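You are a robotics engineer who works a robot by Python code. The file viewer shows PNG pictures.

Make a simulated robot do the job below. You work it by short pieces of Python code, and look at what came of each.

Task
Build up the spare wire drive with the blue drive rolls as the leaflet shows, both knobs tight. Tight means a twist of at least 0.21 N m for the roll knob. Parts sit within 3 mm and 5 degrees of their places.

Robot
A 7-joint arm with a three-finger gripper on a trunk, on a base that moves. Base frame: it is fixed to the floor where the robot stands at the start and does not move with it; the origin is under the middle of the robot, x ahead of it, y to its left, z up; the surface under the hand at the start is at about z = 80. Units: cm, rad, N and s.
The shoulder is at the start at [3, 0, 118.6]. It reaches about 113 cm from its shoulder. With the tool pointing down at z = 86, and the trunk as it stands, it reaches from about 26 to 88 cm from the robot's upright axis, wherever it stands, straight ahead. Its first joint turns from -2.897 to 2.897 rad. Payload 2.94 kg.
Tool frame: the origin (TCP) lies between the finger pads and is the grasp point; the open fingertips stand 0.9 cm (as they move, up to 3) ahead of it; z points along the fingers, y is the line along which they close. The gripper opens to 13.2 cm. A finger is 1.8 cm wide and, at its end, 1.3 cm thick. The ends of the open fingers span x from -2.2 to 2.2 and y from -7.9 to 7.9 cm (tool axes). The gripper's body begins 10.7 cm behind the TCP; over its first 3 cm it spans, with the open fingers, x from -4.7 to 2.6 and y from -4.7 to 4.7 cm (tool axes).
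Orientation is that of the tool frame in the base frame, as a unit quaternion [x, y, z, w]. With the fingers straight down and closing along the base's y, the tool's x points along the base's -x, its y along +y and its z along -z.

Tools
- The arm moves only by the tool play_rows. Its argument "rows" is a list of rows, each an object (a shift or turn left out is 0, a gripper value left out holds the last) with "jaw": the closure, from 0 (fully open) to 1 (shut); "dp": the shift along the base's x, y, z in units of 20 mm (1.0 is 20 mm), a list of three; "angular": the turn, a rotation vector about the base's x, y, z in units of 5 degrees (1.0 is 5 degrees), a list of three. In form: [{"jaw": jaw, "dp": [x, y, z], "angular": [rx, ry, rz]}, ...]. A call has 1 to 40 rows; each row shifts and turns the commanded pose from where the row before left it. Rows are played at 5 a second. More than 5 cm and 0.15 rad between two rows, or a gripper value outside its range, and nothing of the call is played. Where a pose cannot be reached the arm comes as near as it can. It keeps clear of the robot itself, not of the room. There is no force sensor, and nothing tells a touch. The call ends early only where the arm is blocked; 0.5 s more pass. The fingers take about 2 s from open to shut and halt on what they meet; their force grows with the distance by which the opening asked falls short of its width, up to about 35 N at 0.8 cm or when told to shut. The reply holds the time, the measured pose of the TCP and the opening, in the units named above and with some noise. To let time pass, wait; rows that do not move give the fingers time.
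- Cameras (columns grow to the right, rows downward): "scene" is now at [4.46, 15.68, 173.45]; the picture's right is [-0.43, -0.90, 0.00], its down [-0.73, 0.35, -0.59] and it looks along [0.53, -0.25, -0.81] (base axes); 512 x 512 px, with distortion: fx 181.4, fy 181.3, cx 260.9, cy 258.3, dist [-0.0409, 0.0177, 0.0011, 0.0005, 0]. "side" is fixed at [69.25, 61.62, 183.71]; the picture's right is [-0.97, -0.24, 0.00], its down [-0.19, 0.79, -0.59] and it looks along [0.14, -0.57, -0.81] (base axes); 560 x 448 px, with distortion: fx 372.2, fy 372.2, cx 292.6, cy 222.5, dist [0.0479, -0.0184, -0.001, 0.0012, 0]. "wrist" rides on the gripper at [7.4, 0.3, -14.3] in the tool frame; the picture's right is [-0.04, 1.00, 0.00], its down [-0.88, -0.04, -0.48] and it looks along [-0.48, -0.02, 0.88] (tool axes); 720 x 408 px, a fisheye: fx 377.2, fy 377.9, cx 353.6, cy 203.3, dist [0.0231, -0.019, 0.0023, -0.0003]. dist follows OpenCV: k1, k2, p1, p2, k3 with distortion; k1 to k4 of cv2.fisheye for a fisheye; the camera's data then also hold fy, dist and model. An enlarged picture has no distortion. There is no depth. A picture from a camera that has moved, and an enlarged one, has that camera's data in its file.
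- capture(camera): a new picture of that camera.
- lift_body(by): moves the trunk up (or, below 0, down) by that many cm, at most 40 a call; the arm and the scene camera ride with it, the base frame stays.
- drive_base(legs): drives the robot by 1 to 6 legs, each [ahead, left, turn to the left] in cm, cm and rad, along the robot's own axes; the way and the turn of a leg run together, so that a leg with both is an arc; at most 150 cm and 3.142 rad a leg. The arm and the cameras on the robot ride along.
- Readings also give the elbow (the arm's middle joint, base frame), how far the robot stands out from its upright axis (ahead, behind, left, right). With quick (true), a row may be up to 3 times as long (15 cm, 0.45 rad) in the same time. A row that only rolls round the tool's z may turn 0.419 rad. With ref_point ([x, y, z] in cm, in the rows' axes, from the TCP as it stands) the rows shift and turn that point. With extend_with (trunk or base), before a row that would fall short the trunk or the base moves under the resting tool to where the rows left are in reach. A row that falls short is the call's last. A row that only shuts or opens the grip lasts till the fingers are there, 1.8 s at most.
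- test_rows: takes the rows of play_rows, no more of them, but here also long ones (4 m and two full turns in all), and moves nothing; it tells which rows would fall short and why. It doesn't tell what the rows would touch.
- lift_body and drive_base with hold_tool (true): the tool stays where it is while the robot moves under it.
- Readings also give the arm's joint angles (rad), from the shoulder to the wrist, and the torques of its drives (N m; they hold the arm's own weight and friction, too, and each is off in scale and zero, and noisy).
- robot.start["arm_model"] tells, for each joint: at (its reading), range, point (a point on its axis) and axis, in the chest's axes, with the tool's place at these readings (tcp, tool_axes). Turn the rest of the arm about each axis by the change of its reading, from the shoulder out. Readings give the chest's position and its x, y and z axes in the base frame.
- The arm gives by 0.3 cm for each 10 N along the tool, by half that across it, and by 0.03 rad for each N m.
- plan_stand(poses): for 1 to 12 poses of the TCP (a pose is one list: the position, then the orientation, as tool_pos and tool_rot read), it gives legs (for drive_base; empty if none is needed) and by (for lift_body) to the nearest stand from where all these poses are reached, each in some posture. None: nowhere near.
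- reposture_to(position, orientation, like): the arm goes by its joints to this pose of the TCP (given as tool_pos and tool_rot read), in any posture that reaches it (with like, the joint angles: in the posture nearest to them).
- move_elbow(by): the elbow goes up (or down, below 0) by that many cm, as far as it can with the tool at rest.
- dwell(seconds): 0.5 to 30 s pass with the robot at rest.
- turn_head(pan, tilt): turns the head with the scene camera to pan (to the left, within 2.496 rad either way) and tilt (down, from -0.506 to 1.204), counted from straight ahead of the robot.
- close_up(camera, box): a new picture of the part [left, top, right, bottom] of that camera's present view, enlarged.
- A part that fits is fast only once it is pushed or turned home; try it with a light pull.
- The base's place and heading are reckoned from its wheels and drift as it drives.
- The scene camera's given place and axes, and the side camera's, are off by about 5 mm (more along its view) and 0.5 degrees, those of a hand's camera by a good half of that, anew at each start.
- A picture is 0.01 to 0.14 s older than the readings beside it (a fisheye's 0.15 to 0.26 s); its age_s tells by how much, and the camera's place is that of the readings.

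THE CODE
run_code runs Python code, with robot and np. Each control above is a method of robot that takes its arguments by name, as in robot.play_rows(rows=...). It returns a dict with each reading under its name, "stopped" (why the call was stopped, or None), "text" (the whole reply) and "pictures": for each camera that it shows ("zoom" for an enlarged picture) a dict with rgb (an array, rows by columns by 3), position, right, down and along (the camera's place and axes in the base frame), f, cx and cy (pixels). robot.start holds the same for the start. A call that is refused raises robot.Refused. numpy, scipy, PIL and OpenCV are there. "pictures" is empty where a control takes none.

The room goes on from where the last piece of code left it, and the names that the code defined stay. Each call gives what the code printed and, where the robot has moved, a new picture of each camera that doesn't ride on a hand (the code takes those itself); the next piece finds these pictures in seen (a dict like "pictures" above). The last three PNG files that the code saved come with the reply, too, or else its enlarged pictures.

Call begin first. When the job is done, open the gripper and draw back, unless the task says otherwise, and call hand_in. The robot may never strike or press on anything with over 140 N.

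Request:
begin()

```text
The code runs in /workdir/runs/start0.
t: 0.0
tool_pos: [49.27, -22.1, 111.07]
tool_rot: [0.0, 1.0, 0.0, 0.0]
opening: 13.19
joint angles: [0.449, 0.066, 0.391, 1.745, 0.002, 0.937, -0.45]
joint torques: [-2.1, -20.14, -19.8, -12.06, 0.23, -0.26, 0.27]
elbow: [16.62, -6.58, 159.33]
trunk travel left (down, up): [-25.0, 29.0]
robot x, y, heading: [-0.01, 0.17, 0.006]
stands out: [55.7, 27.0, 27.2, 31.0]
chest position: [0.55, -0.12, 118.38]
chest axes: [[1.0, 0.0, -0.0036], [0.0, 1.0, 0.0005], [0.0036, -0.0005, 1.0]]
head pan, tilt: [-0.442, 0.937]
at 0 s; pictures: scene, side
```

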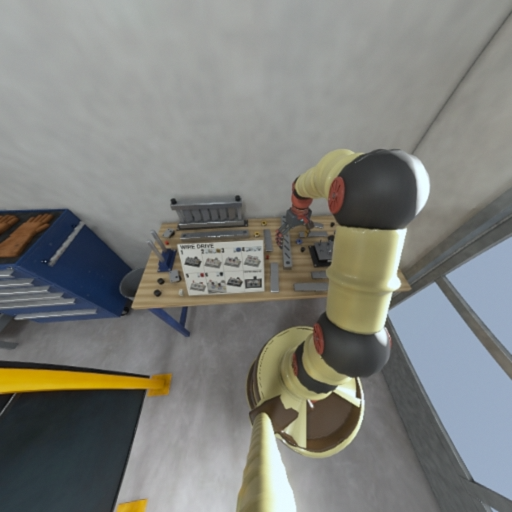

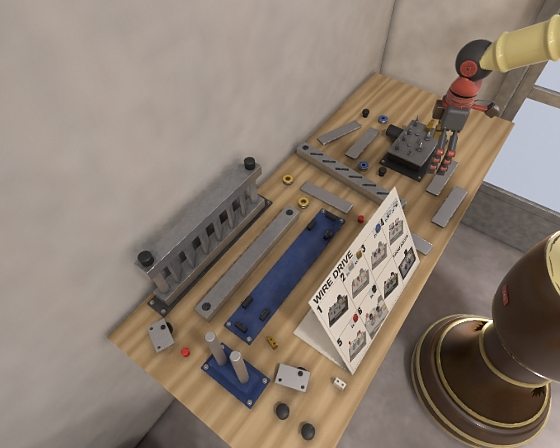

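```python
from PIL import Image
import json
print({k:v for k,v in robot.start.items() if k not in('pictures','text')})
def save(p,name,scale=1):
    im=Image.fromarray(p['rgb'])
    if scale!=1: im=im.resize((int(im.width*scale),int(im.height*scale)),Image.LANCZOS)
    im.save(name)
r=robot.close_up(camera='scene',box=[175,225,270,305]); save(r['pictures']['zoom'],'a.png')
print({k:v for k,v in r['pictures']['zoom'].items() if k!='rgb'}, r['pictures']['zoom']['rgb'].shape)
r=robot.close_up(camera='side',box=[340,90,480,210]); save(r['pictures']['zoom'],'b.png')
r=robot.capture(camera='wrist'); save(r['pictures']['wrist'],'c.png',1.5)
print({k:v for k,v in r['pictures']['wrist'].items() if k!='rgb'})
```

```text
{'stopped': None, 't': 0.0, 'tool_pos': [49.27, -22.1, 111.07], 'tool_rot': [0.0, 1.0, 0.0, 0.0], 'opening': 13.19, 'joint angles': [0.449, 0.066, 0.391, 1.745, 0.002, 0.937, -0.45], 'joint torques': [-2.1, -20.14, -19.8, -12.06, 0.23, -0.26, 0.27], 'elbow': [16.62, -6.58, 159.33], 'trunk travel left (down, up)': [-25.0, 29.0], 'robot x, y, heading': [-0.01, 0.17, 0.006], 'stands out': [55.7, 27.0, 27.2, 31.0], 'chest position': [0.55, -0.12, 118.38], 'chest axes': [[1.0, 0.0, -0.0036], [0.0, 1.0, 0.0005], [0.0036, -0.0005, 1.0]], 'head pan, tilt': [-0.442, 0.937], 'arm_model': {'at': [0.4489, 0.06685, 0.39043, 1.74463, 0.00122, 0.93724, -0.4496], 'range': [[-2.86234, 2.86234], [-1.46608, 2.05949], [-0.45379, 1.65806], [0.03491, 2.56563], [-2.86234, 2.86234], [-2.00713, 2.00713], [-3.00197, 3.00197]], 'point': [[2.64, 0.06, -17.68], [2.57, 0.07, 0.12], [3.84, -0.57, 22.43], [16.03, -6.46, 40.71], [27.86, -12.16, 36.32], [48.34, -22.0, 19.83], [48.38, -22.0, 12.83]], 'axis': [[0.0036, -0.0005, -1.0], [0.4339, 0.901, 0.0011], [0.4339, 0.901, 0.0011], [0.4339, 0.901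, 0.0011], [0.7295, -0.3507, -0.5872], [0.4346, 0.9006, 0.0021], [0.0062, -0.0006, -1.0]], 'slides': [False, False, False, False, False, False, False], 'tcp': [48.5, -22.02, -6.97], 'tool_axes': [[-1.0, 0.0, -0.0062], [0.0, 1.0, -0.0006], [0.0062, -0.0006, -1.0]]}}
{'position': array([  4.46,  15.68, 173.45]), 'right': array([-0.4278, -0.9039,  0.001 ]), 'down': array([-0.7307,  0.3452, -0.589 ]), 'along': array([ 0.532 , -0.2527, -0.8081]), 'f': 968.3, 'cx': 463.4, 'cy': 220.2, 'age_s': 0.024} (512, 512, 3)
{'position': array([ 41.93, -21.95, 125.44]), 'right': array([4.370e-02, 9.991e-01, 6.000e-04]), 'down': array([ 0.8796, -0.0387,  0.4741]), 'along': array([ 0.4737, -0.0202, -0.8805]), 'f': 377.2, 'cx': 353.6, 'cy': 203.3, 'fy': 377.9, 'dist': array([ 0.0231, -0.019 ,  0.0023, -0.0003]), 'model': 'fisheye', 'age_s': 0.201}
at 0 s; pictures: a.png, b.png, c.png
```

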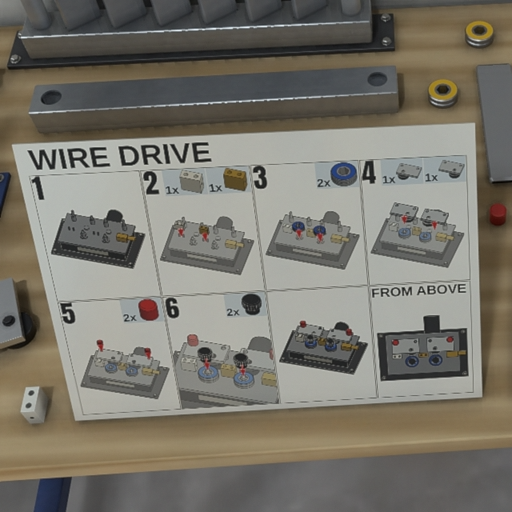

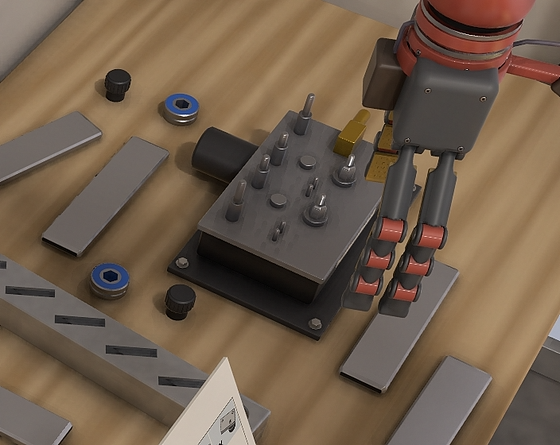

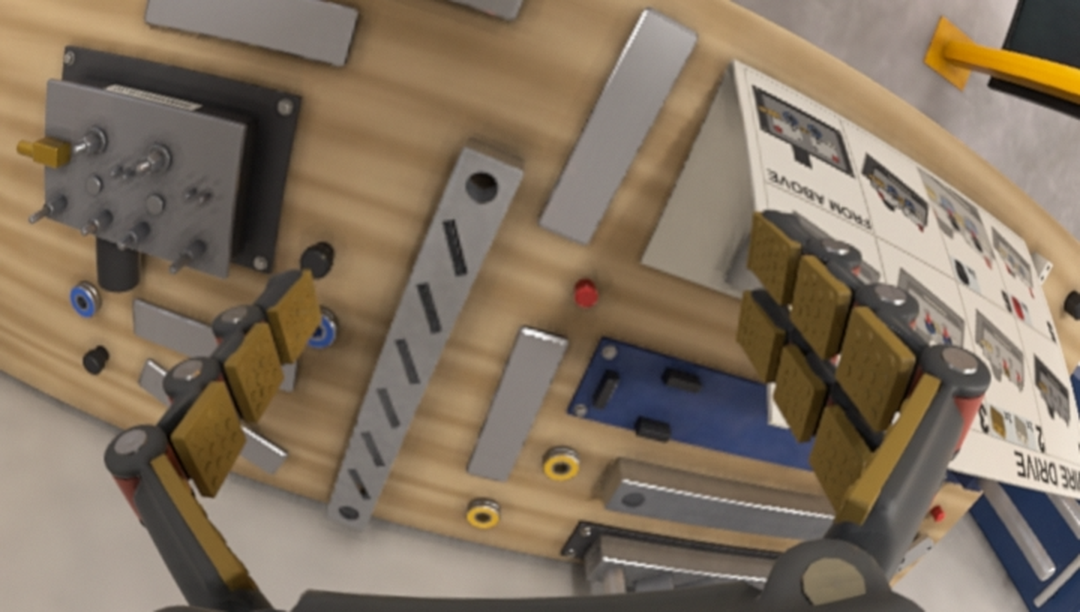

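```python
for i,b in enumerate([[177,243,225,291],[222,240,266,284],[205,262,249,306]]):
    r=robot.close_up(camera='scene',box=b); save(r['pictures']['zoom'],f'{"abc"[i]}.png',2)
```

```text
at 0 s; pictures: a.png, b.png, c.png
```

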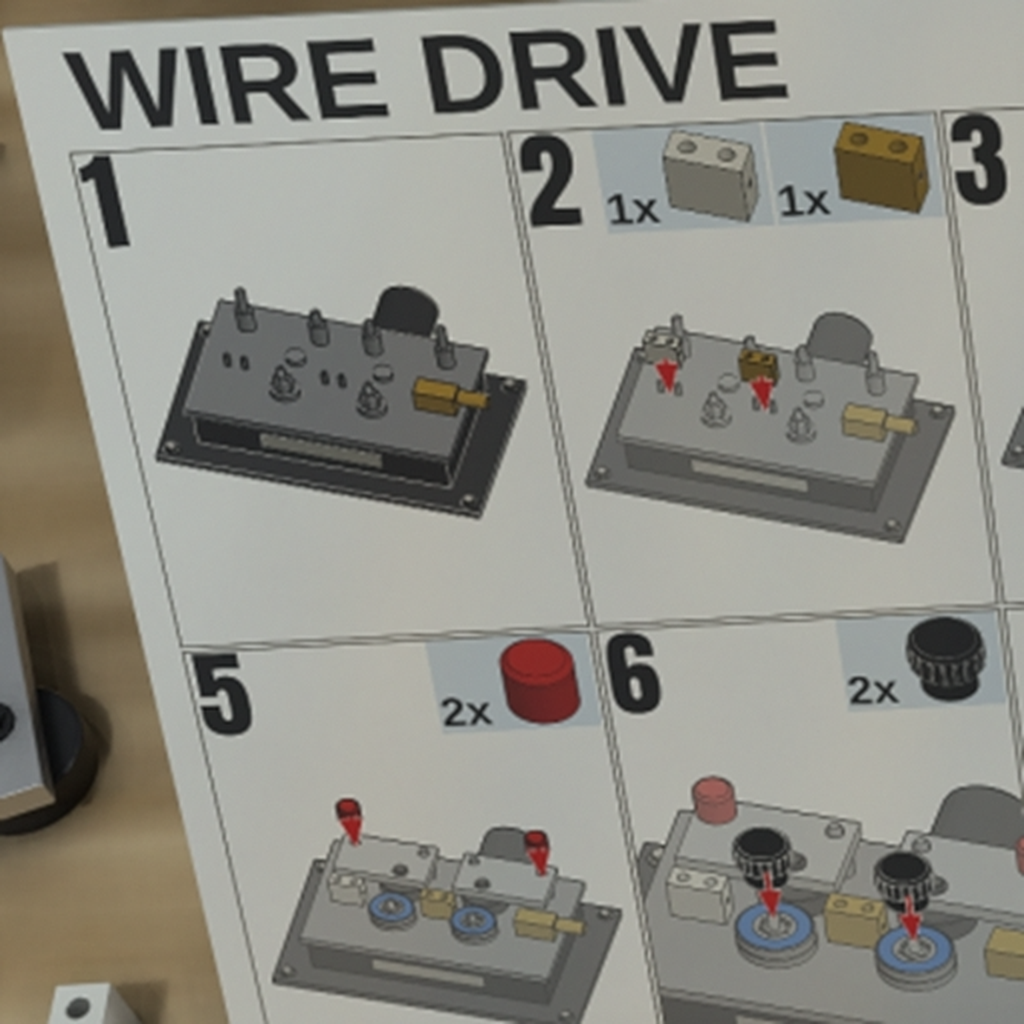

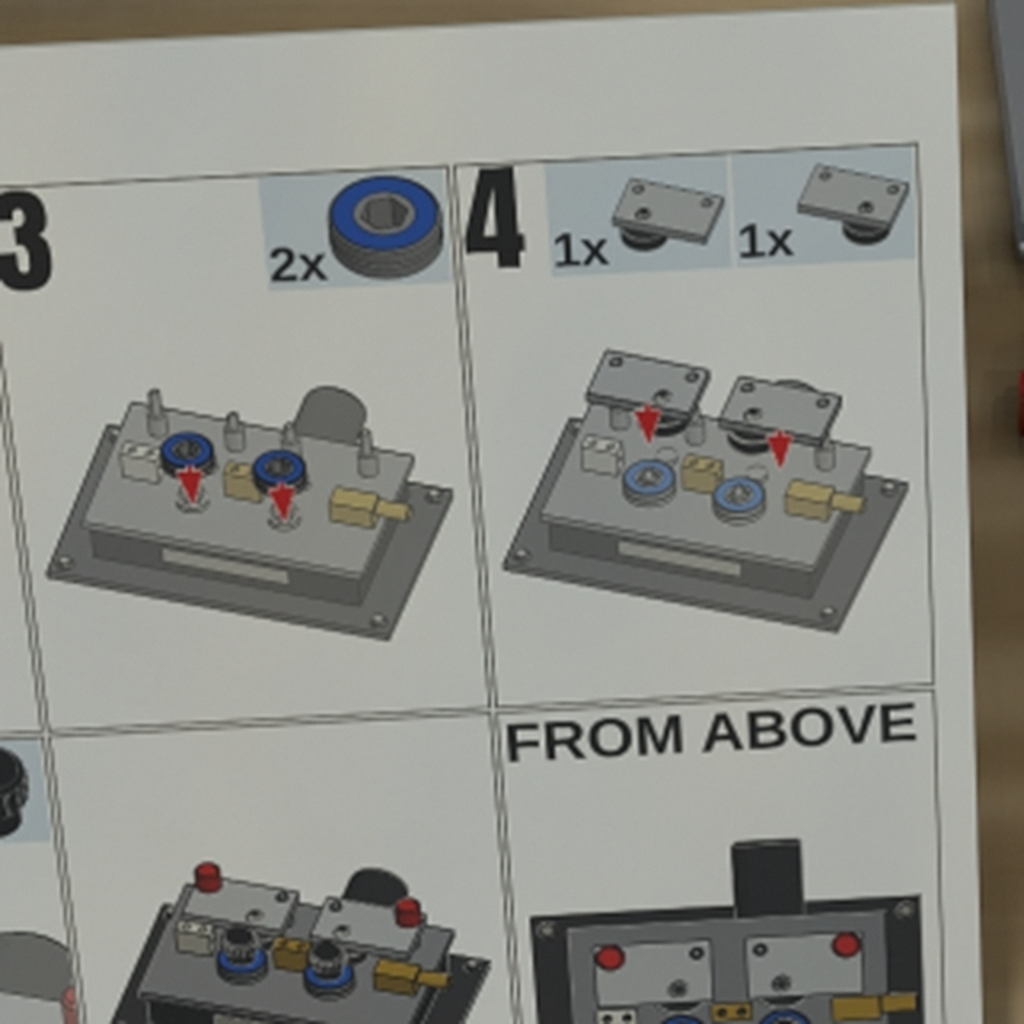

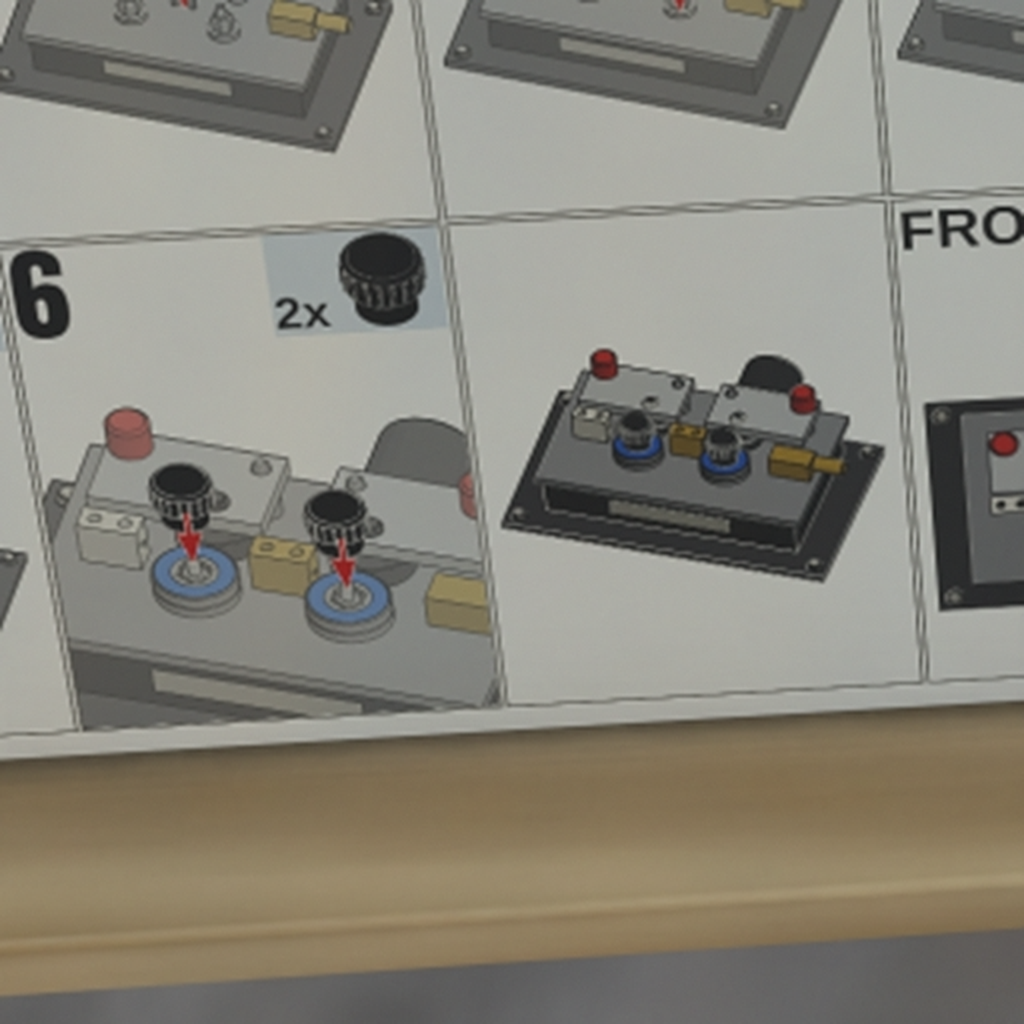

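```python
r=robot.close_up(camera='scene',box=[236,268,268,300]); save(r['pictures']['zoom'],'a.png',2)
r=robot.close_up(camera='side',box=[130,300,370,448]); save(r['pictures']['zoom'],'b.png',2)
r=robot.close_up(camera='side',box=[270,70,500,260]); save(r['pictures']['zoom'],'c.png',2)
```

```text
at 0 s; pictures: a.png, b.png, c.png
```

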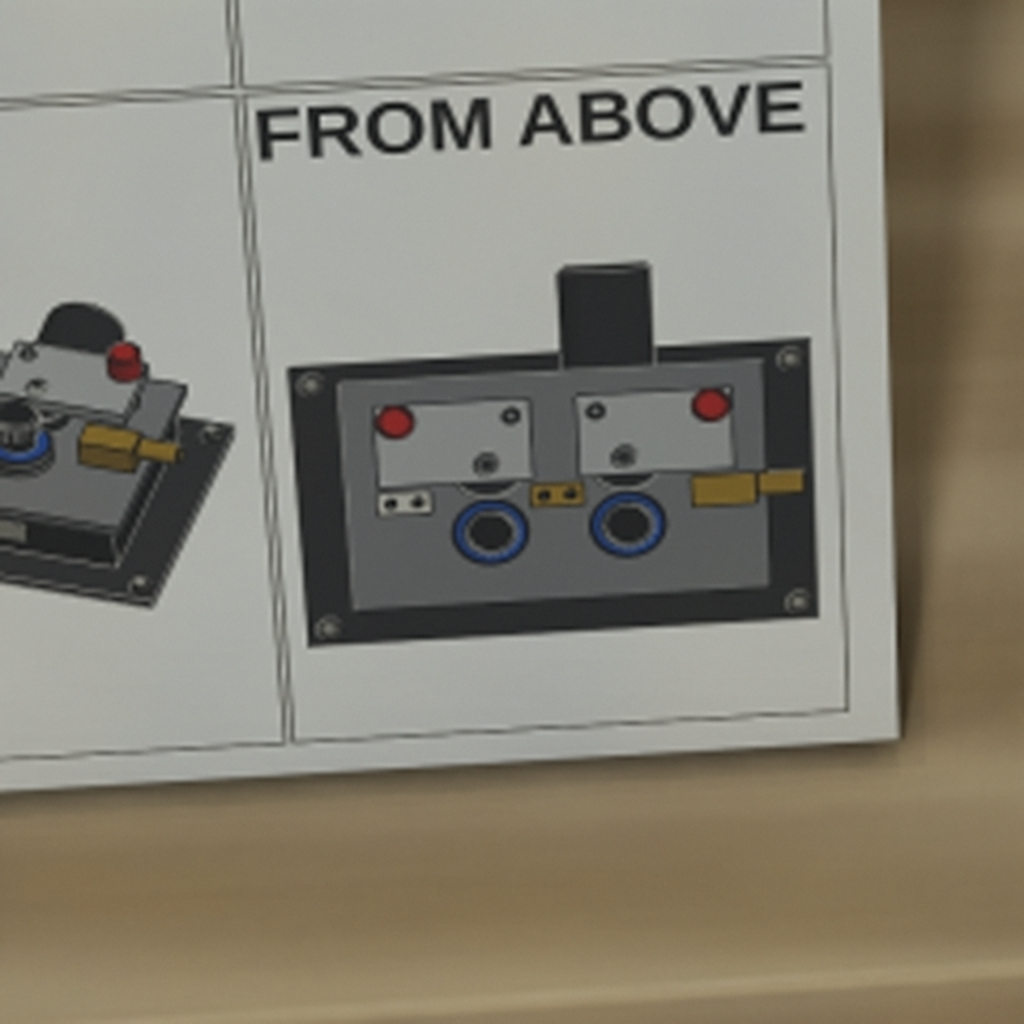

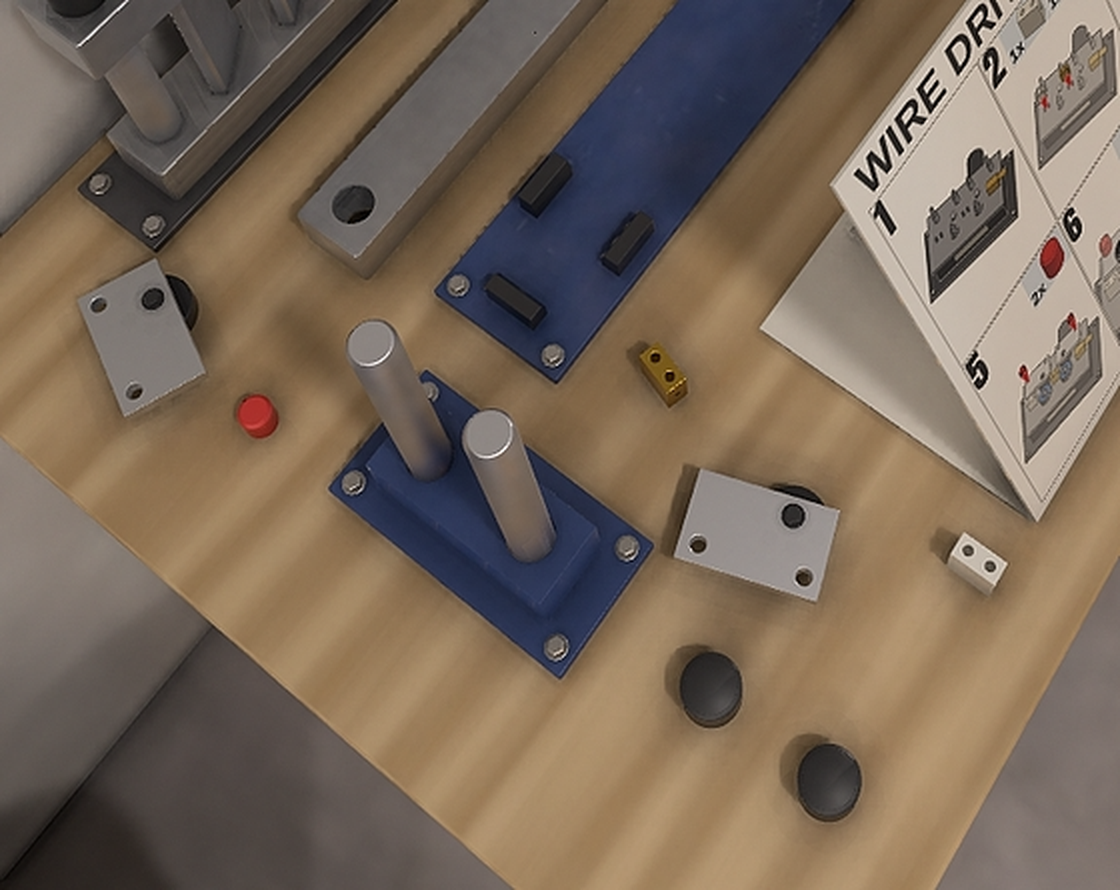

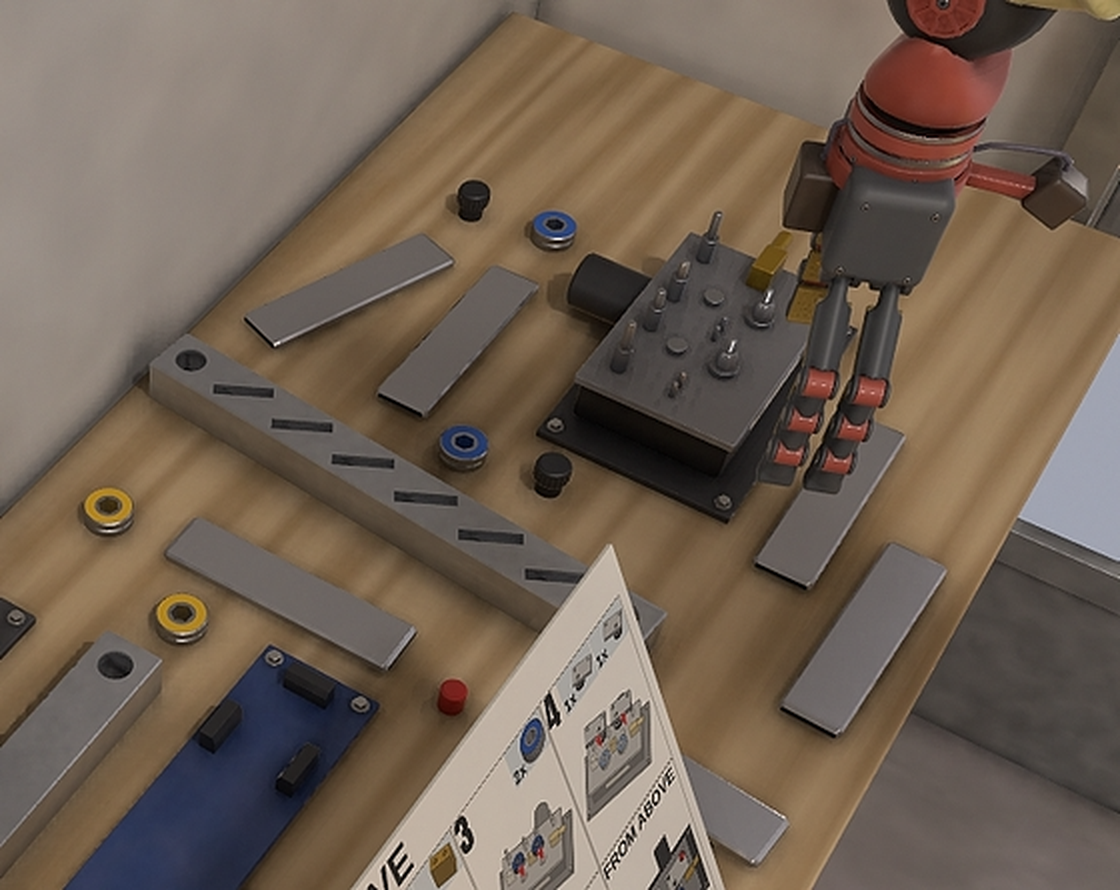

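```python
lib = r'''
import numpy as np, cv2
from PIL import Image, ImageDraw
from scipy.spatial.transform import Rotation as Rot
def save(p,name,scale=1):
    im=Image.fromarray(p['rgb'] if isinstance(p,dict) else p)
    if scale!=1: im=im.resize((int(im.width*scale),int(im.height*scale)),Image.LANCZOS)
    im.save(name)
def camR(p):
    R=np.array([p['right'],p['down'],p['along']],float).T
    u,s,vt=np.linalg.svd(R); return u@vt
def camK(p):
    return np.array([[p['f'],0,p['cx']],[0,p.get('fy',p['f']),p['cy']],[0,0,1.]])
def rayc(p,uv):
    uv=np.array(uv,float).reshape(-1,1,2)
    K=camK(p)
    if p.get('dist') is None: xy=(uv.reshape(-1,2)-K[:2,2])/np.array([K[0,0],K[1,1]])
    elif p.get('model')=='fisheye': xy=cv2.fisheye.undistortPoints(uv,K,np.array(p['dist'],float)).reshape(-1,2)
    else: xy=cv2.undistortPoints(uv,K,np.array(p['dist'],float)).reshape(-1,2)
    d=np.c_[xy,np.ones(len(xy))]
    return d/np.linalg.norm(d,axis=1,keepdims=True)
def ray(p,uv):
    d=rayc(p,uv)@camR(p).T
    return d[0] if np.ndim(uv)==1 else d
def atz(p,uv,z):
    d=ray(p,uv); o=np.array(p['position'],float)
    return o+d*((z-o[2])/d[...,2])[...,None]
def proj(p,X):
    X=np.array(X,float); one=X.ndim==1
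    c=(X.reshape(-1,3)-np.array(p['position']))@camR(p)
    K=camK(p)
    if p.get('dist') is None: uv=c[:,:2]/c[:,2:]*np.array([K[0,0],K[1,1]])+K[:2,2]
    elif p.get('model')=='fisheye':
        r=np.hypot(c[:,0],c[:,1]); th=np.arctan2(r,c[:,2]); k=p['dist']
        td=th*(1+k[0]*th**2+k[1]*th**4+k[2]*th**6+k[3]*th**8)
        uv=c[:,:2]*(td/np.maximum(r,1e-12))[:,None]*np.array([K[0,0],K[1,1]])+K[:2,2]
    else: uv=cv2.projectPoints(c.reshape(-1,1,3),np.zeros(3),np.zeros(3),K,np.array(p['dist'],float))[0].reshape(-1,2)
    return uv[0] if one else uv
def tri(obs):
    A=np.zeros((3,3));b=np.zeros(3)
    for p,uv in obs:
        d=ray(p,uv);M=np.eye(3)-np.outer(d,d);A+=M;b+=M@np.array(p['position'])
    X=np.linalg.solve(A,b)
    res=[np.linalg.norm(np.cross(X-np.array(p['position']),ray(p,uv))) for p,uv in obs]
    return X,np.round(res,3)
'''
open('lib.py','w').write(lib); exec(lib)
np.set_printoptions(precision=3,suppress=True,linewidth=150)
S=robot.start['pictures']['side']; C=robot.start['pictures']['scene']
print({k:v for k,v in S.items() if k!='rgb'})
pts={'white':(340,383),'brass':(272,342),'armA':(292,376),'armB':(160,336),'cap1':(185,351),'cap2':(362,218),'roll1':(364,164),'roll2':(383,118),'knob1':(382,171),'knob2':(366,112),'corner1':(107,337),'corner2':(376,73),'corner3':(514,122),'edge':(338,445),'drive':(415,147),'leaf1':(293,334),'leaf2':(352,386),'post1':(209,352),'post2':(242,379)}
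for k,v in pts.items(): print(k,atz(S,v,81.5 if 'corner' not in k else 80))
```

```text
{'position': array([ 69.25,  61.62, 183.71]), 'right': array([-0.971, -0.239,  0.   ]), 'down': array([-0.193,  0.785, -0.588]), 'along': array([ 0.141, -0.571, -0.809]), 'f': 372.2, 'cx': 292.6, 'cy': 222.5, 'fy': 372.2, 'dist': array([ 0.048, -0.018, -0.001,  0.001,  0.   ]), 'model': 'radial', 'age_s': 0.11}
white [63.034 36.053 81.5  ]
brass [82.831 30.171 81.5  ]
armA [75.4   37.391 81.5  ]
armB [113.327  35.846  81.5  ]
cap1 [104.981  38.031  81.5  ]
cap2 [ 64.452 -18.073  81.5  ]
roll1 [ 67.17  -43.882  81.5  ]
roll2 [ 63.001 -72.708  81.5  ]
knob1 [ 60.146 -41.805  81.5  ]
knob2 [ 70.475 -75.022  81.5  ]
corner1 [128.112  39.118  80.   ]
corner2 [  69.686 -107.204   80.   ]
corner3 [  9.733 -84.252  80.   ]
edge [61.31  49.542 81.5  ]
drive [ 48.953 -57.853  81.5  ]
leaf1 [77.763 26.642 81.5  ]
leaf2 [59.949 36.012 81.5  ]
post1 [98.604 36.771 81.5  ]
post2 [87.783 41.177 81.5  ]
at 0 s; pictures: none, as the robot has not moved
```

```python
lib2 = r'''
import pickle
def Rdown(yaw):  # yaw (deg) of the tool about vertical; 0 = start orientation
    return Rot.from_euler('z',yaw,degrees=True)*Rot.from_quat([0,1,0,0])
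ST={'p':np.array(robot.start['tool_pos']),'R':Rot.from_quat(robot.start['tool_rot']),'jaw':0.0,'last':robot.start}
def yaw_of(R):
    return (R*Rot.from_quat([0,1,0,0]).inv()).as_euler('zyx',degrees=True)
def show(r,tag=''):
    R=Rot.from_quat(r['tool_rot'])
    print(tag,'t',r['t'],'pos',r['tool_pos'],'err',np.round(np.array(r['tool_pos'])-ST['p'],2),'yaw',np.round(yaw_of(R),2),'roterr',np.round((R*ST['R'].inv()).as_rotvec(degrees=True),2),'open',r['opening'],'stop',r['stopped'])
def mkrows(p0,R0,p1,R1,step=3.0,astep=7.0,jaw=None):
    d=np.array(p1,float)-p0; rv=(R1*R0.inv()).as_rotvec(degrees=True)
    n=max(1,int(np.ceil(np.linalg.norm(d)/step-1e-9)),int(np.ceil(np.linalg.norm(rv)/astep-1e-9)))
    rows=[{'dp':(d/n/2).tolist(),'angular':(rv/n/5).tolist()} for i in range(n)]
    if jaw is not None:
        for w in rows: w['jaw']=float(jaw)
    return rows
def play(rows,quiet=False,tag=''):
    for i in range(0,len(rows),40):
        ch=rows[i:i+40]
        r=robot.play_rows(rows=ch)
        for w in ch:
            ST['p']=ST['p']+2*np.array(w.get('dp',[0,0,0]))
            ST['R']=Rot.from_rotvec(5*np.array(w.get('angular',[0,0,0]),float),degrees=True)*ST['R']
            if 'jaw' in w: ST['jaw']=w['jaw']
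        ST['last']=r
        if r['stopped']:
            print(r['text']); show(r,'STOPPED'); raise RuntimeError('stopped')
    if not quiet: show(r,tag)
    return r
def move(p=None,yaw=None,R=None,step=3.0,astep=7.0,jaw=None,quiet=False,tag=''):
    if p is None: p=ST['p']
    if R is None: R=ST['R'] if yaw is None else Rdown(yaw)
    return play(mkrows(ST['p'],ST['R'],p,R,step,astep,jaw),quiet,tag)
def rel(d,**k): return move(ST['p']+np.array(d,float),**k)
def grip(j,n=1,quiet=False): return play([{'jaw':float(j)}]*n,quiet,'grip')
def wait(s=0.5):
    r=robot.dwell(seconds=s); ST['last']=r; return r
def cap(cam='wrist'):
    r=robot.capture(camera=cam); p=r['pictures'][cam]; p['rd']={k:v for k,v in r.items() if k not in('pictures','text')}; return p
def zoom(cam,box):
    r=robot.close_up(camera=cam,box=[float(b) for b in box]); p=r['pictures']['zoom']; p['rd']={k:v for k,v in r.items() if k not in('pictures','text')}; return p
'''
open('lib2.py','w').write(lib2); exec(lib2)
r=move([48,-50,108],yaw=-22)
print(r['text'])
wait()
w=cap(); save(w,'a.png',1.5); print(w['rd'])
```

```text
t 3.2 pos [47.89, -50.02, 107.97] err [-0.11 -0.02 -0.03] yaw [-22.04   0.02  -0.11] roterr [-0.11  0.02 -0.04] open 13.19 stop None
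t: 3.2
tool_pos: [47.89, -50.02, 107.97]
tool_rot: [0.191, 0.981, -0.001, 0.0]
opening: 13.19
joint angles: [0.84, 0.463, 0.305, 1.314, -0.002, 1.054, -0.454]
joint torques: [-1.89, -30.17, -22.83, -12.85, 0.26, -0.32, 0.25]
elbow: [21.94, -21.06, 151.91]
joints allow a turn about the tool's z of: [3.316, -2.443]
trunk travel left (down, up): [-25.0, 29.0]
robot x, y, heading: [-0.01, 0.17, 0.006]
stands out: [54.2, 27.0, 27.0, 58.4]
chest position: [0.49, -0.31, 118.54]
chest axes: [[1.0, 0.0, -0.0038], [0.0, 1.0, 0.0028], [0.0038, -0.0028, 1.0]]
head pan, tilt: [-0.442, 0.937]
{'stopped': None, 'taken': ''}
at 4 s; pictures: scene, side, a.png
```

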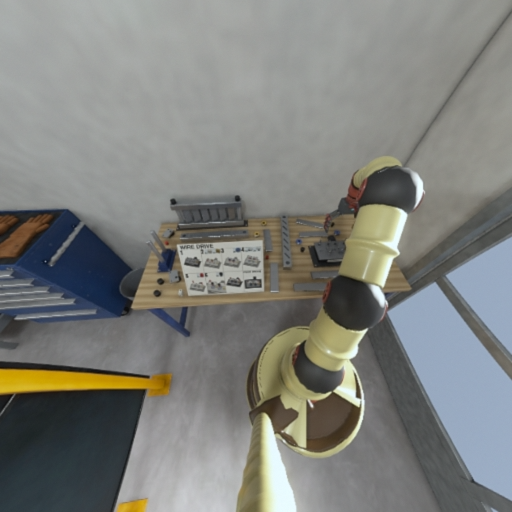

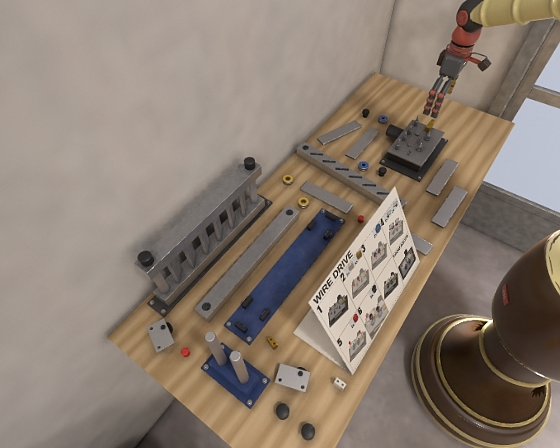

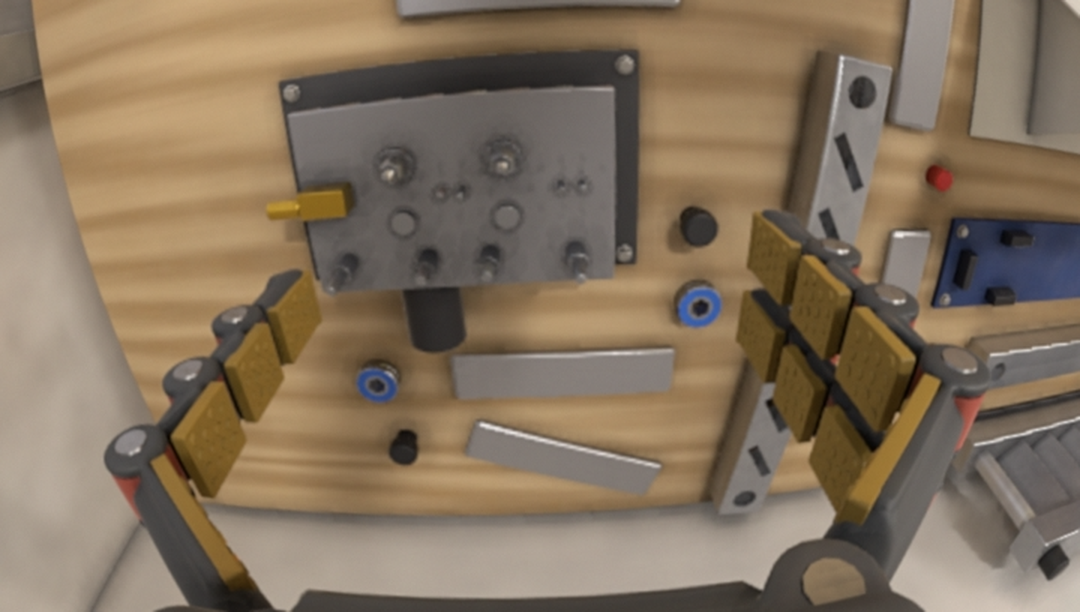

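```python
z=zoom('wrist',[170,20,440,220]); save(z,'a.png',1.5); print({k:v for k,v in z.items() if k!='rgb'},z['rgb'].shape)
z2=zoom('wrist',[310,80,420,140]); save(z2,'b.png',1.5); print({k:v for k,v in z2.items() if k!='rgb'},z2['rgb'].shape)
for i in range(5):
    r=wait(); print(r['tool_pos'],r['tool_rot'],r['joint angles'],r['joint torques'])
    w=cap(); print(w['position'],w['right'],w['down'],w['along'])
z3=zoom('wrist',[230,80,340,140]); save(z3,'c.png',1.5)
```

```text
{'position': array([ 41.15, -47.12, 122.35]), 'right': array([ 0.415,  0.91 , -0.003]), 'down': array([ 0.801, -0.364,  0.475]), 'along': array([ 0.431, -0.199, -0.88 ]), 'f': 869.7, 'cx': 500.3, 'cy': 588.5, 'age_s': 0.21, 'rd': {'stopped': None, '2.31 times; it has an f, cx and cy of its own': ''}} (720, 720, 3)
{'position': array([ 41.15, -47.12, 122.35]), 'right': array([ 0.415,  0.91 , -0.003]), 'down': array([ 0.801, -0.364,  0.475]), 'along': array([ 0.431, -0.199, -0.88 ]), 'f': 2366.5, 'cx': 284.3, 'cy': 963.0, 'age_s': 0.21, 'rd': {'stopped': None, '6.27 times; it has an f, cx and cy of its own': ''}} (720, 720, 3)
[47.92, -50.07, 107.94] [0.191, 0.981, -0.001, -0.001] [0.841, 0.464, 0.305, 1.312, -0.002, 1.056, -0.454] [-1.74, -30.71, -23.34, -12.85, 0.26, -0.29, 0.26]
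[ 41.15 -47.1  122.36] [ 0.415  0.91  -0.003] [ 0.801 -0.364  0.475] [ 0.431 -0.199 -0.88 ]
[47.92, -50.07, 107.94] [0.191, 0.981, -0.001, -0.001] [0.841, 0.464, 0.305, 1.312, -0.002, 1.056, -0.454] [-2.0, -30.57, -23.25, -12.85, 0.3, -0.26, 0.24]
[ 41.15 -47.1  122.36] [ 0.415  0.91  -0.003] [ 0.801 -0.364  0.475] [ 0.431 -0.199 -0.88 ]
[47.92, -50.07, 107.94] [0.191, 0.981, -0.001, -0.001] [0.841, 0.464, 0.305, 1.312, -0.002, 1.056, -0.454] [-2.0, -30.74, -23.18, -12.59, 0.24, -0.3, 0.28]
[ 41.15 -47.1  122.36] [ 0.415  0.91  -0.003] [ 0.801 -0.364  0.475] [ 0.431 -0.199 -0.88 ]
[47.92, -50.07, 107.94] [0.191, 0.981, -0.001, -0.001] [0.841, 0.464, 0.305, 1.312, -0.002, 1.056, -0.454] [-2.04, -30.67, -23.14, -12.96, 0.27, -0.32, 0.24]
[ 41.15 -47.1  122.36] [ 0.415  0.91  -0.003] [ 0.801 -0.364  0.475] [ 0.431 -0.199 -0.88 ]
[47.92, -50.07, 107.94] [0.191, 0.981, -0.001, -0.001] [0.841, 0.464, 0.305, 1.312, -0.002, 1.056, -0.454] [-2.2, -30.52, -23.28, -12.61, 0.28, -0.3, 0.25]
[ 41.14 -47.1  122.36] [ 0.415  0.91  -0.003] [ 0.801 -0.364  0.475] [ 0.431 -0.199 -0.88 ]
at 6 s; pictures: scene, side, a.png, b.png, c.png
```

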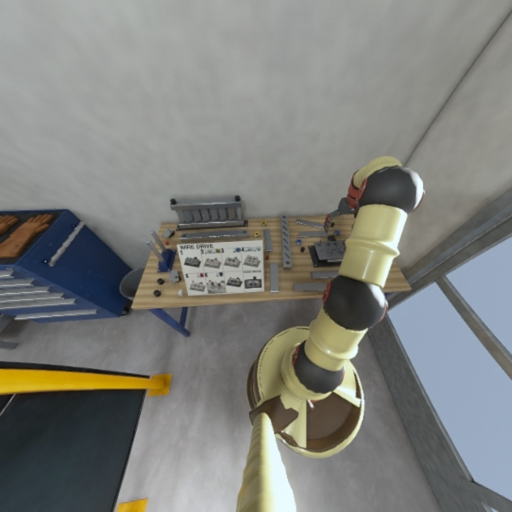

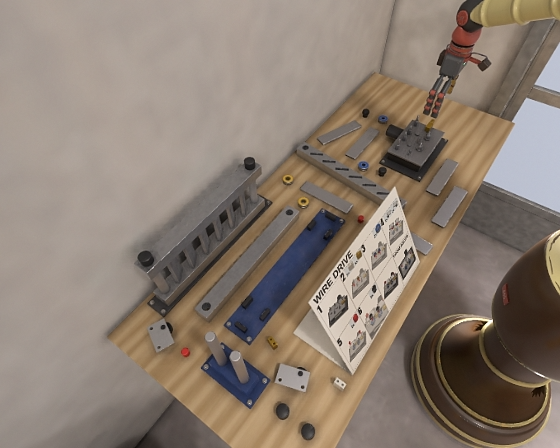

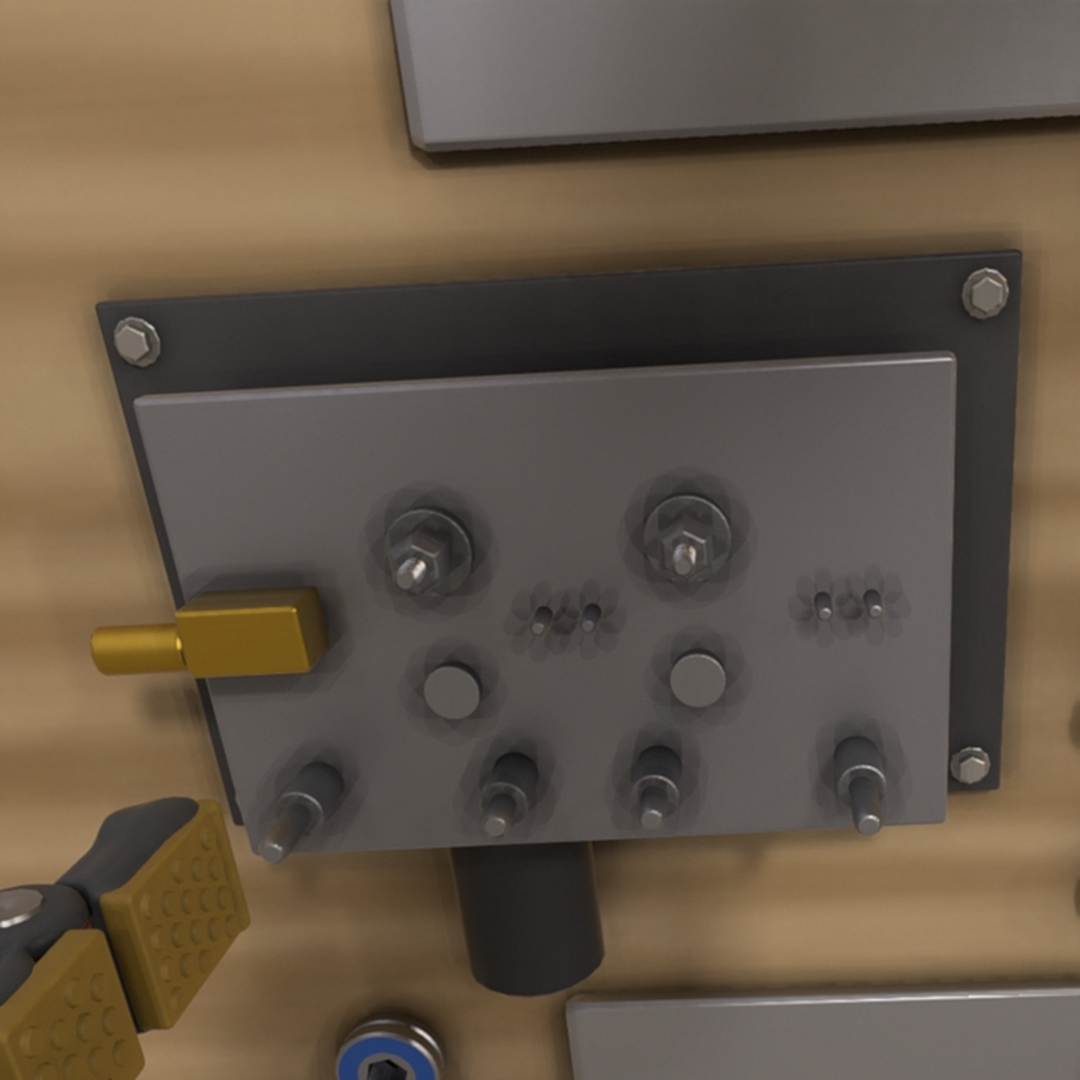

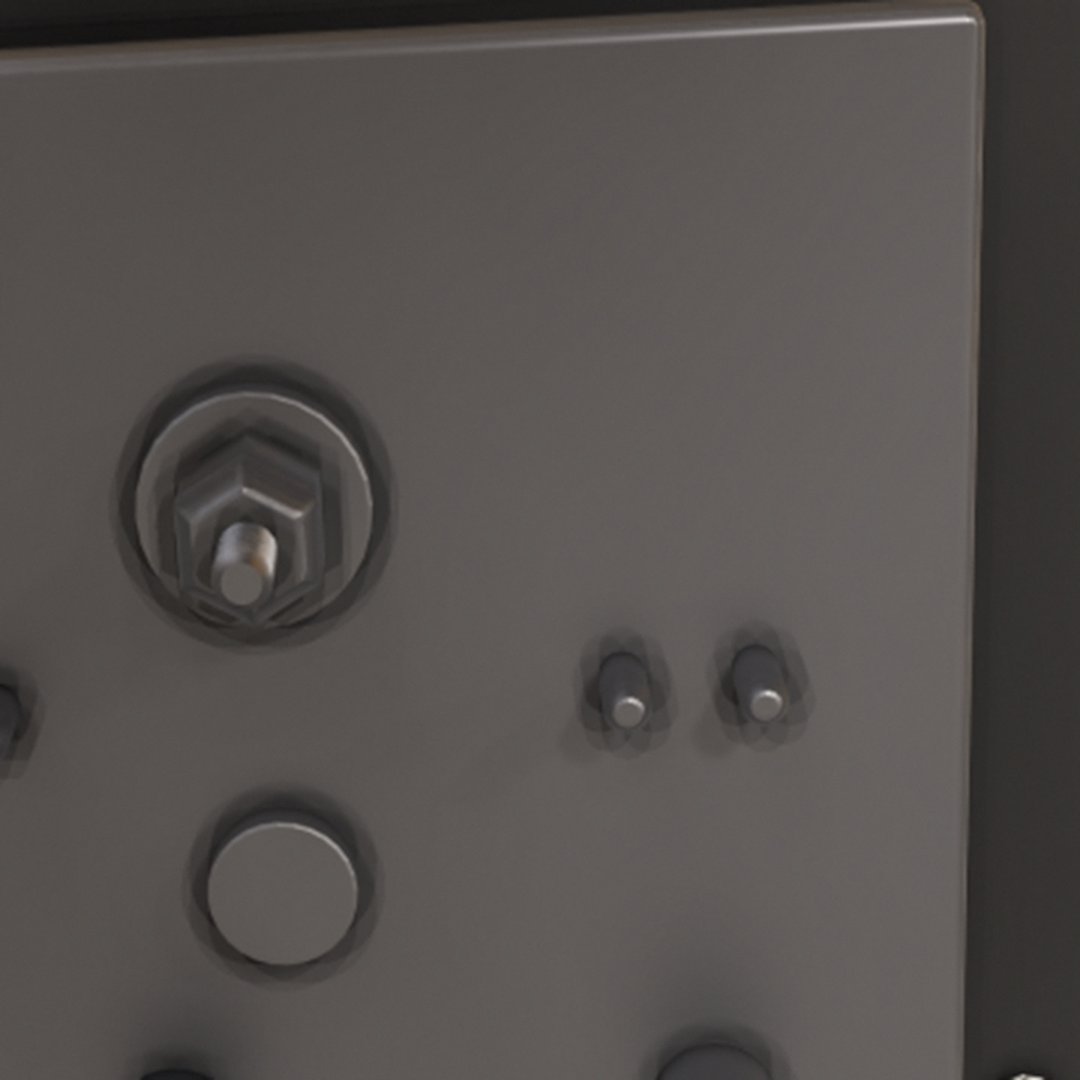

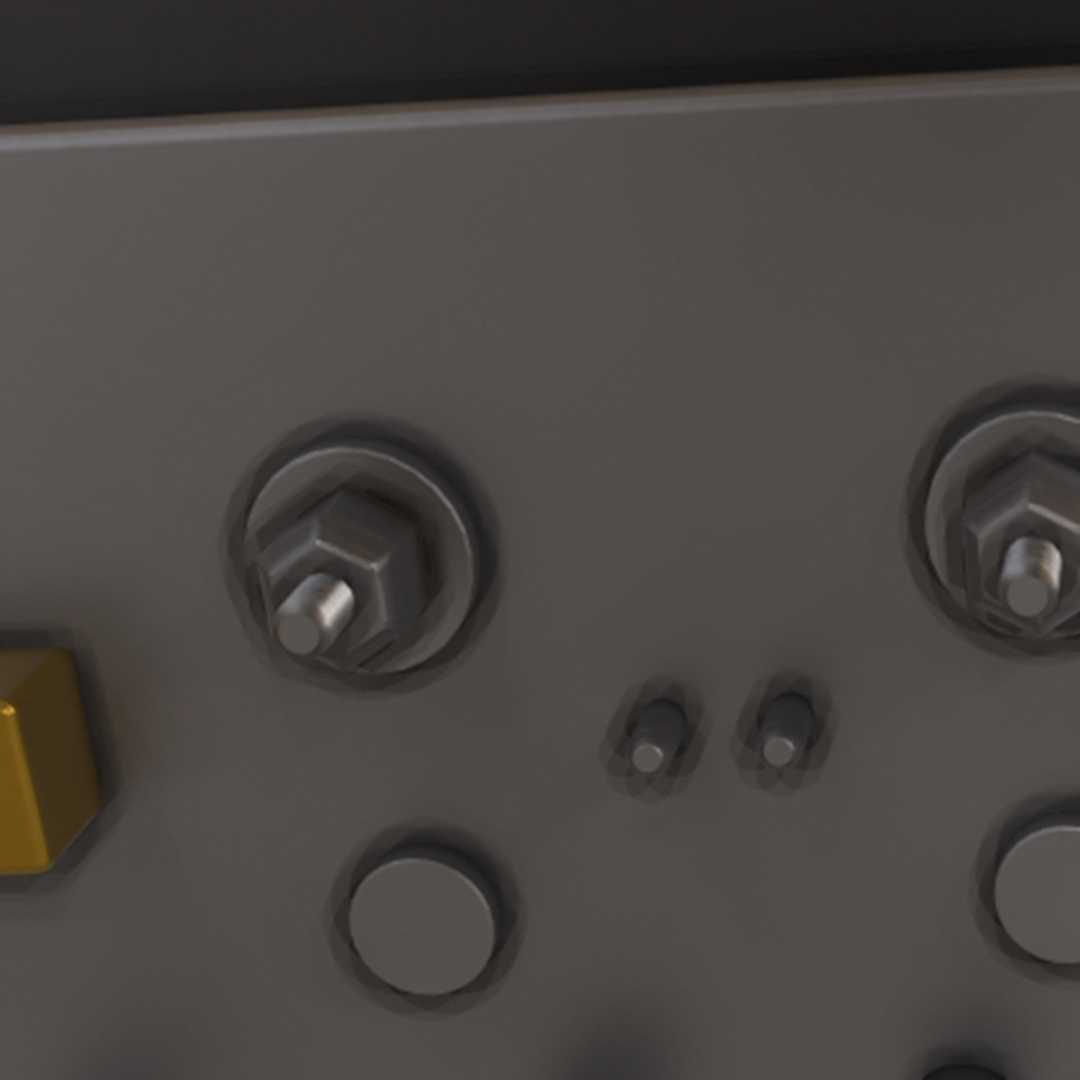

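```python
import time
def zoom_at(X,half=30,cam='wrist',base=None):
    if base is None: base=cap(cam)
    uv=proj(base,X); H,W=base['rgb'].shape[:2]
    u=np.clip(uv[0],half,W-half); v=np.clip(uv[1],half,H-half)
    return zoom(cam,[u-half,v-half,u+half,v+half])
def fwd(yaw): return np.array([np.cos(np.radians(yaw)),np.sin(np.radians(yaw)),0])
def lft(yaw): return np.array([-np.sin(np.radians(yaw)),np.cos(np.radians(yaw)),0])
# rough places from first view
F0={'tipW1':(873,609,88),'tipW2':(824,612,88),'tipB1':(588,624,88),'tipB2':(538,627,88),'shL':(682,565,89.5),'shR':(405,579,89.5),'padL':(698,679,87),'padR':(452,691,87),'pL':(869,825,91),'pLi':(652,818,90),'pRi':(495,827,90),'pR':(271,852,91),'b1':(987,294,81.3),'b2':(132,342,81.3),'b3':(971,768,81.3)}
F0={k:atz(z,(v[0]/1.5,v[1]/1.5),v[2]) for k,v in F0.items()}
for k,v in F0.items(): print(k,v)
ctr=(F0['tipB1']+F0['tipB2'])/2
def tiles(base):
    out=[]
    for u in (120,240,360,480,600):
        for v in (68,204,340):
            out.append((u,v))
    return out
def view(name_pts,half=55):
    wait(0.5); r=wait(0.5)
    b=cap(); V={'rd':{k:r[k] for k in ('tool_pos','tool_rot','joint angles','chest position','chest axes')},'base':b,'z':[]}
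    for X in name_pts:
        uv=proj(b,X)
        if not(5<uv[0]<715 and 5<uv[1]<403): continue
        if any((np.abs(proj(zz,X)-360)<290).all() for zz in V['z']): continue
        V['z'].append(zoom_at(X,half,base=b))
    return V
VIEWS=[]
t0=time.time()
VIEWS.append(view(F0.values())); print(len(VIEWS[-1]['z']),time.time()-t0)
for yaw,back,side,zz in [(-22,4,0,100),(23,4,0,101),(68,6,0,103)]:
    move([*(ctr-back*fwd(yaw)+side*lft(yaw))[:2],zz],yaw=yaw)
    VIEWS.append(view(F0.values())); print(len(VIEWS[-1]['z']),time.time()-t0)
for i,n in enumerate('abc'): save(VIEWS[i+1]['base'],n+'.png',1.5)
```

```text
tipW1 [ 51.737 -48.425  88.   ]
tipW2 [ 51.267 -49.656  88.   ]
tipB1 [ 48.931 -55.592  88.   ]
tipB2 [ 48.444 -56.864  88.   ]
shL [ 48.22  -52.339  89.5  ]
shR [ 45.623 -58.91   89.5  ]
padL [ 51.871 -53.745  87.   ]
padR [ 49.288 -60.294  87.   ]
pL [ 56.226 -50.608  91.   ]
pLi [ 54.046 -56.061  90.   ]
pRi [ 52.501 -60.124  90.   ]
pR [ 50.301 -65.604  91.   ]
b1 [ 46.578 -42.24   81.3  ]
b2 [ 37.426 -65.424  81.3  ]
b3 [ 60.327 -47.709  81.3  ]
8 15.364920377731323
 t 8.6 pos [44.75, -54.62, 100.15] err [-0.23  0.11  0.15] yaw [-22.04   0.02  -0.11] roterr [-0.11  0.02 -0.04] open 13.19 stop None
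9 33.785123348236084
 t 12.4 pos [44.77, -57.77, 101.23] err [-0.24  0.02  0.23] yaw [23.18  0.05  0.22] roterr [0.22 0.05 0.18] open 13.19 stop None
7 49.266470432281494
 t 15.3 pos [46.21, -61.79, 103.15] err [-0.23  0.    0.15] yaw [68.08 -0.03  0.16] roterr [ 0.16 -0.03  0.08] open 13.19 stop None
8 69.53632974624634
at 16 s; pictures: scene, side, a.png, b.png, c.png
```

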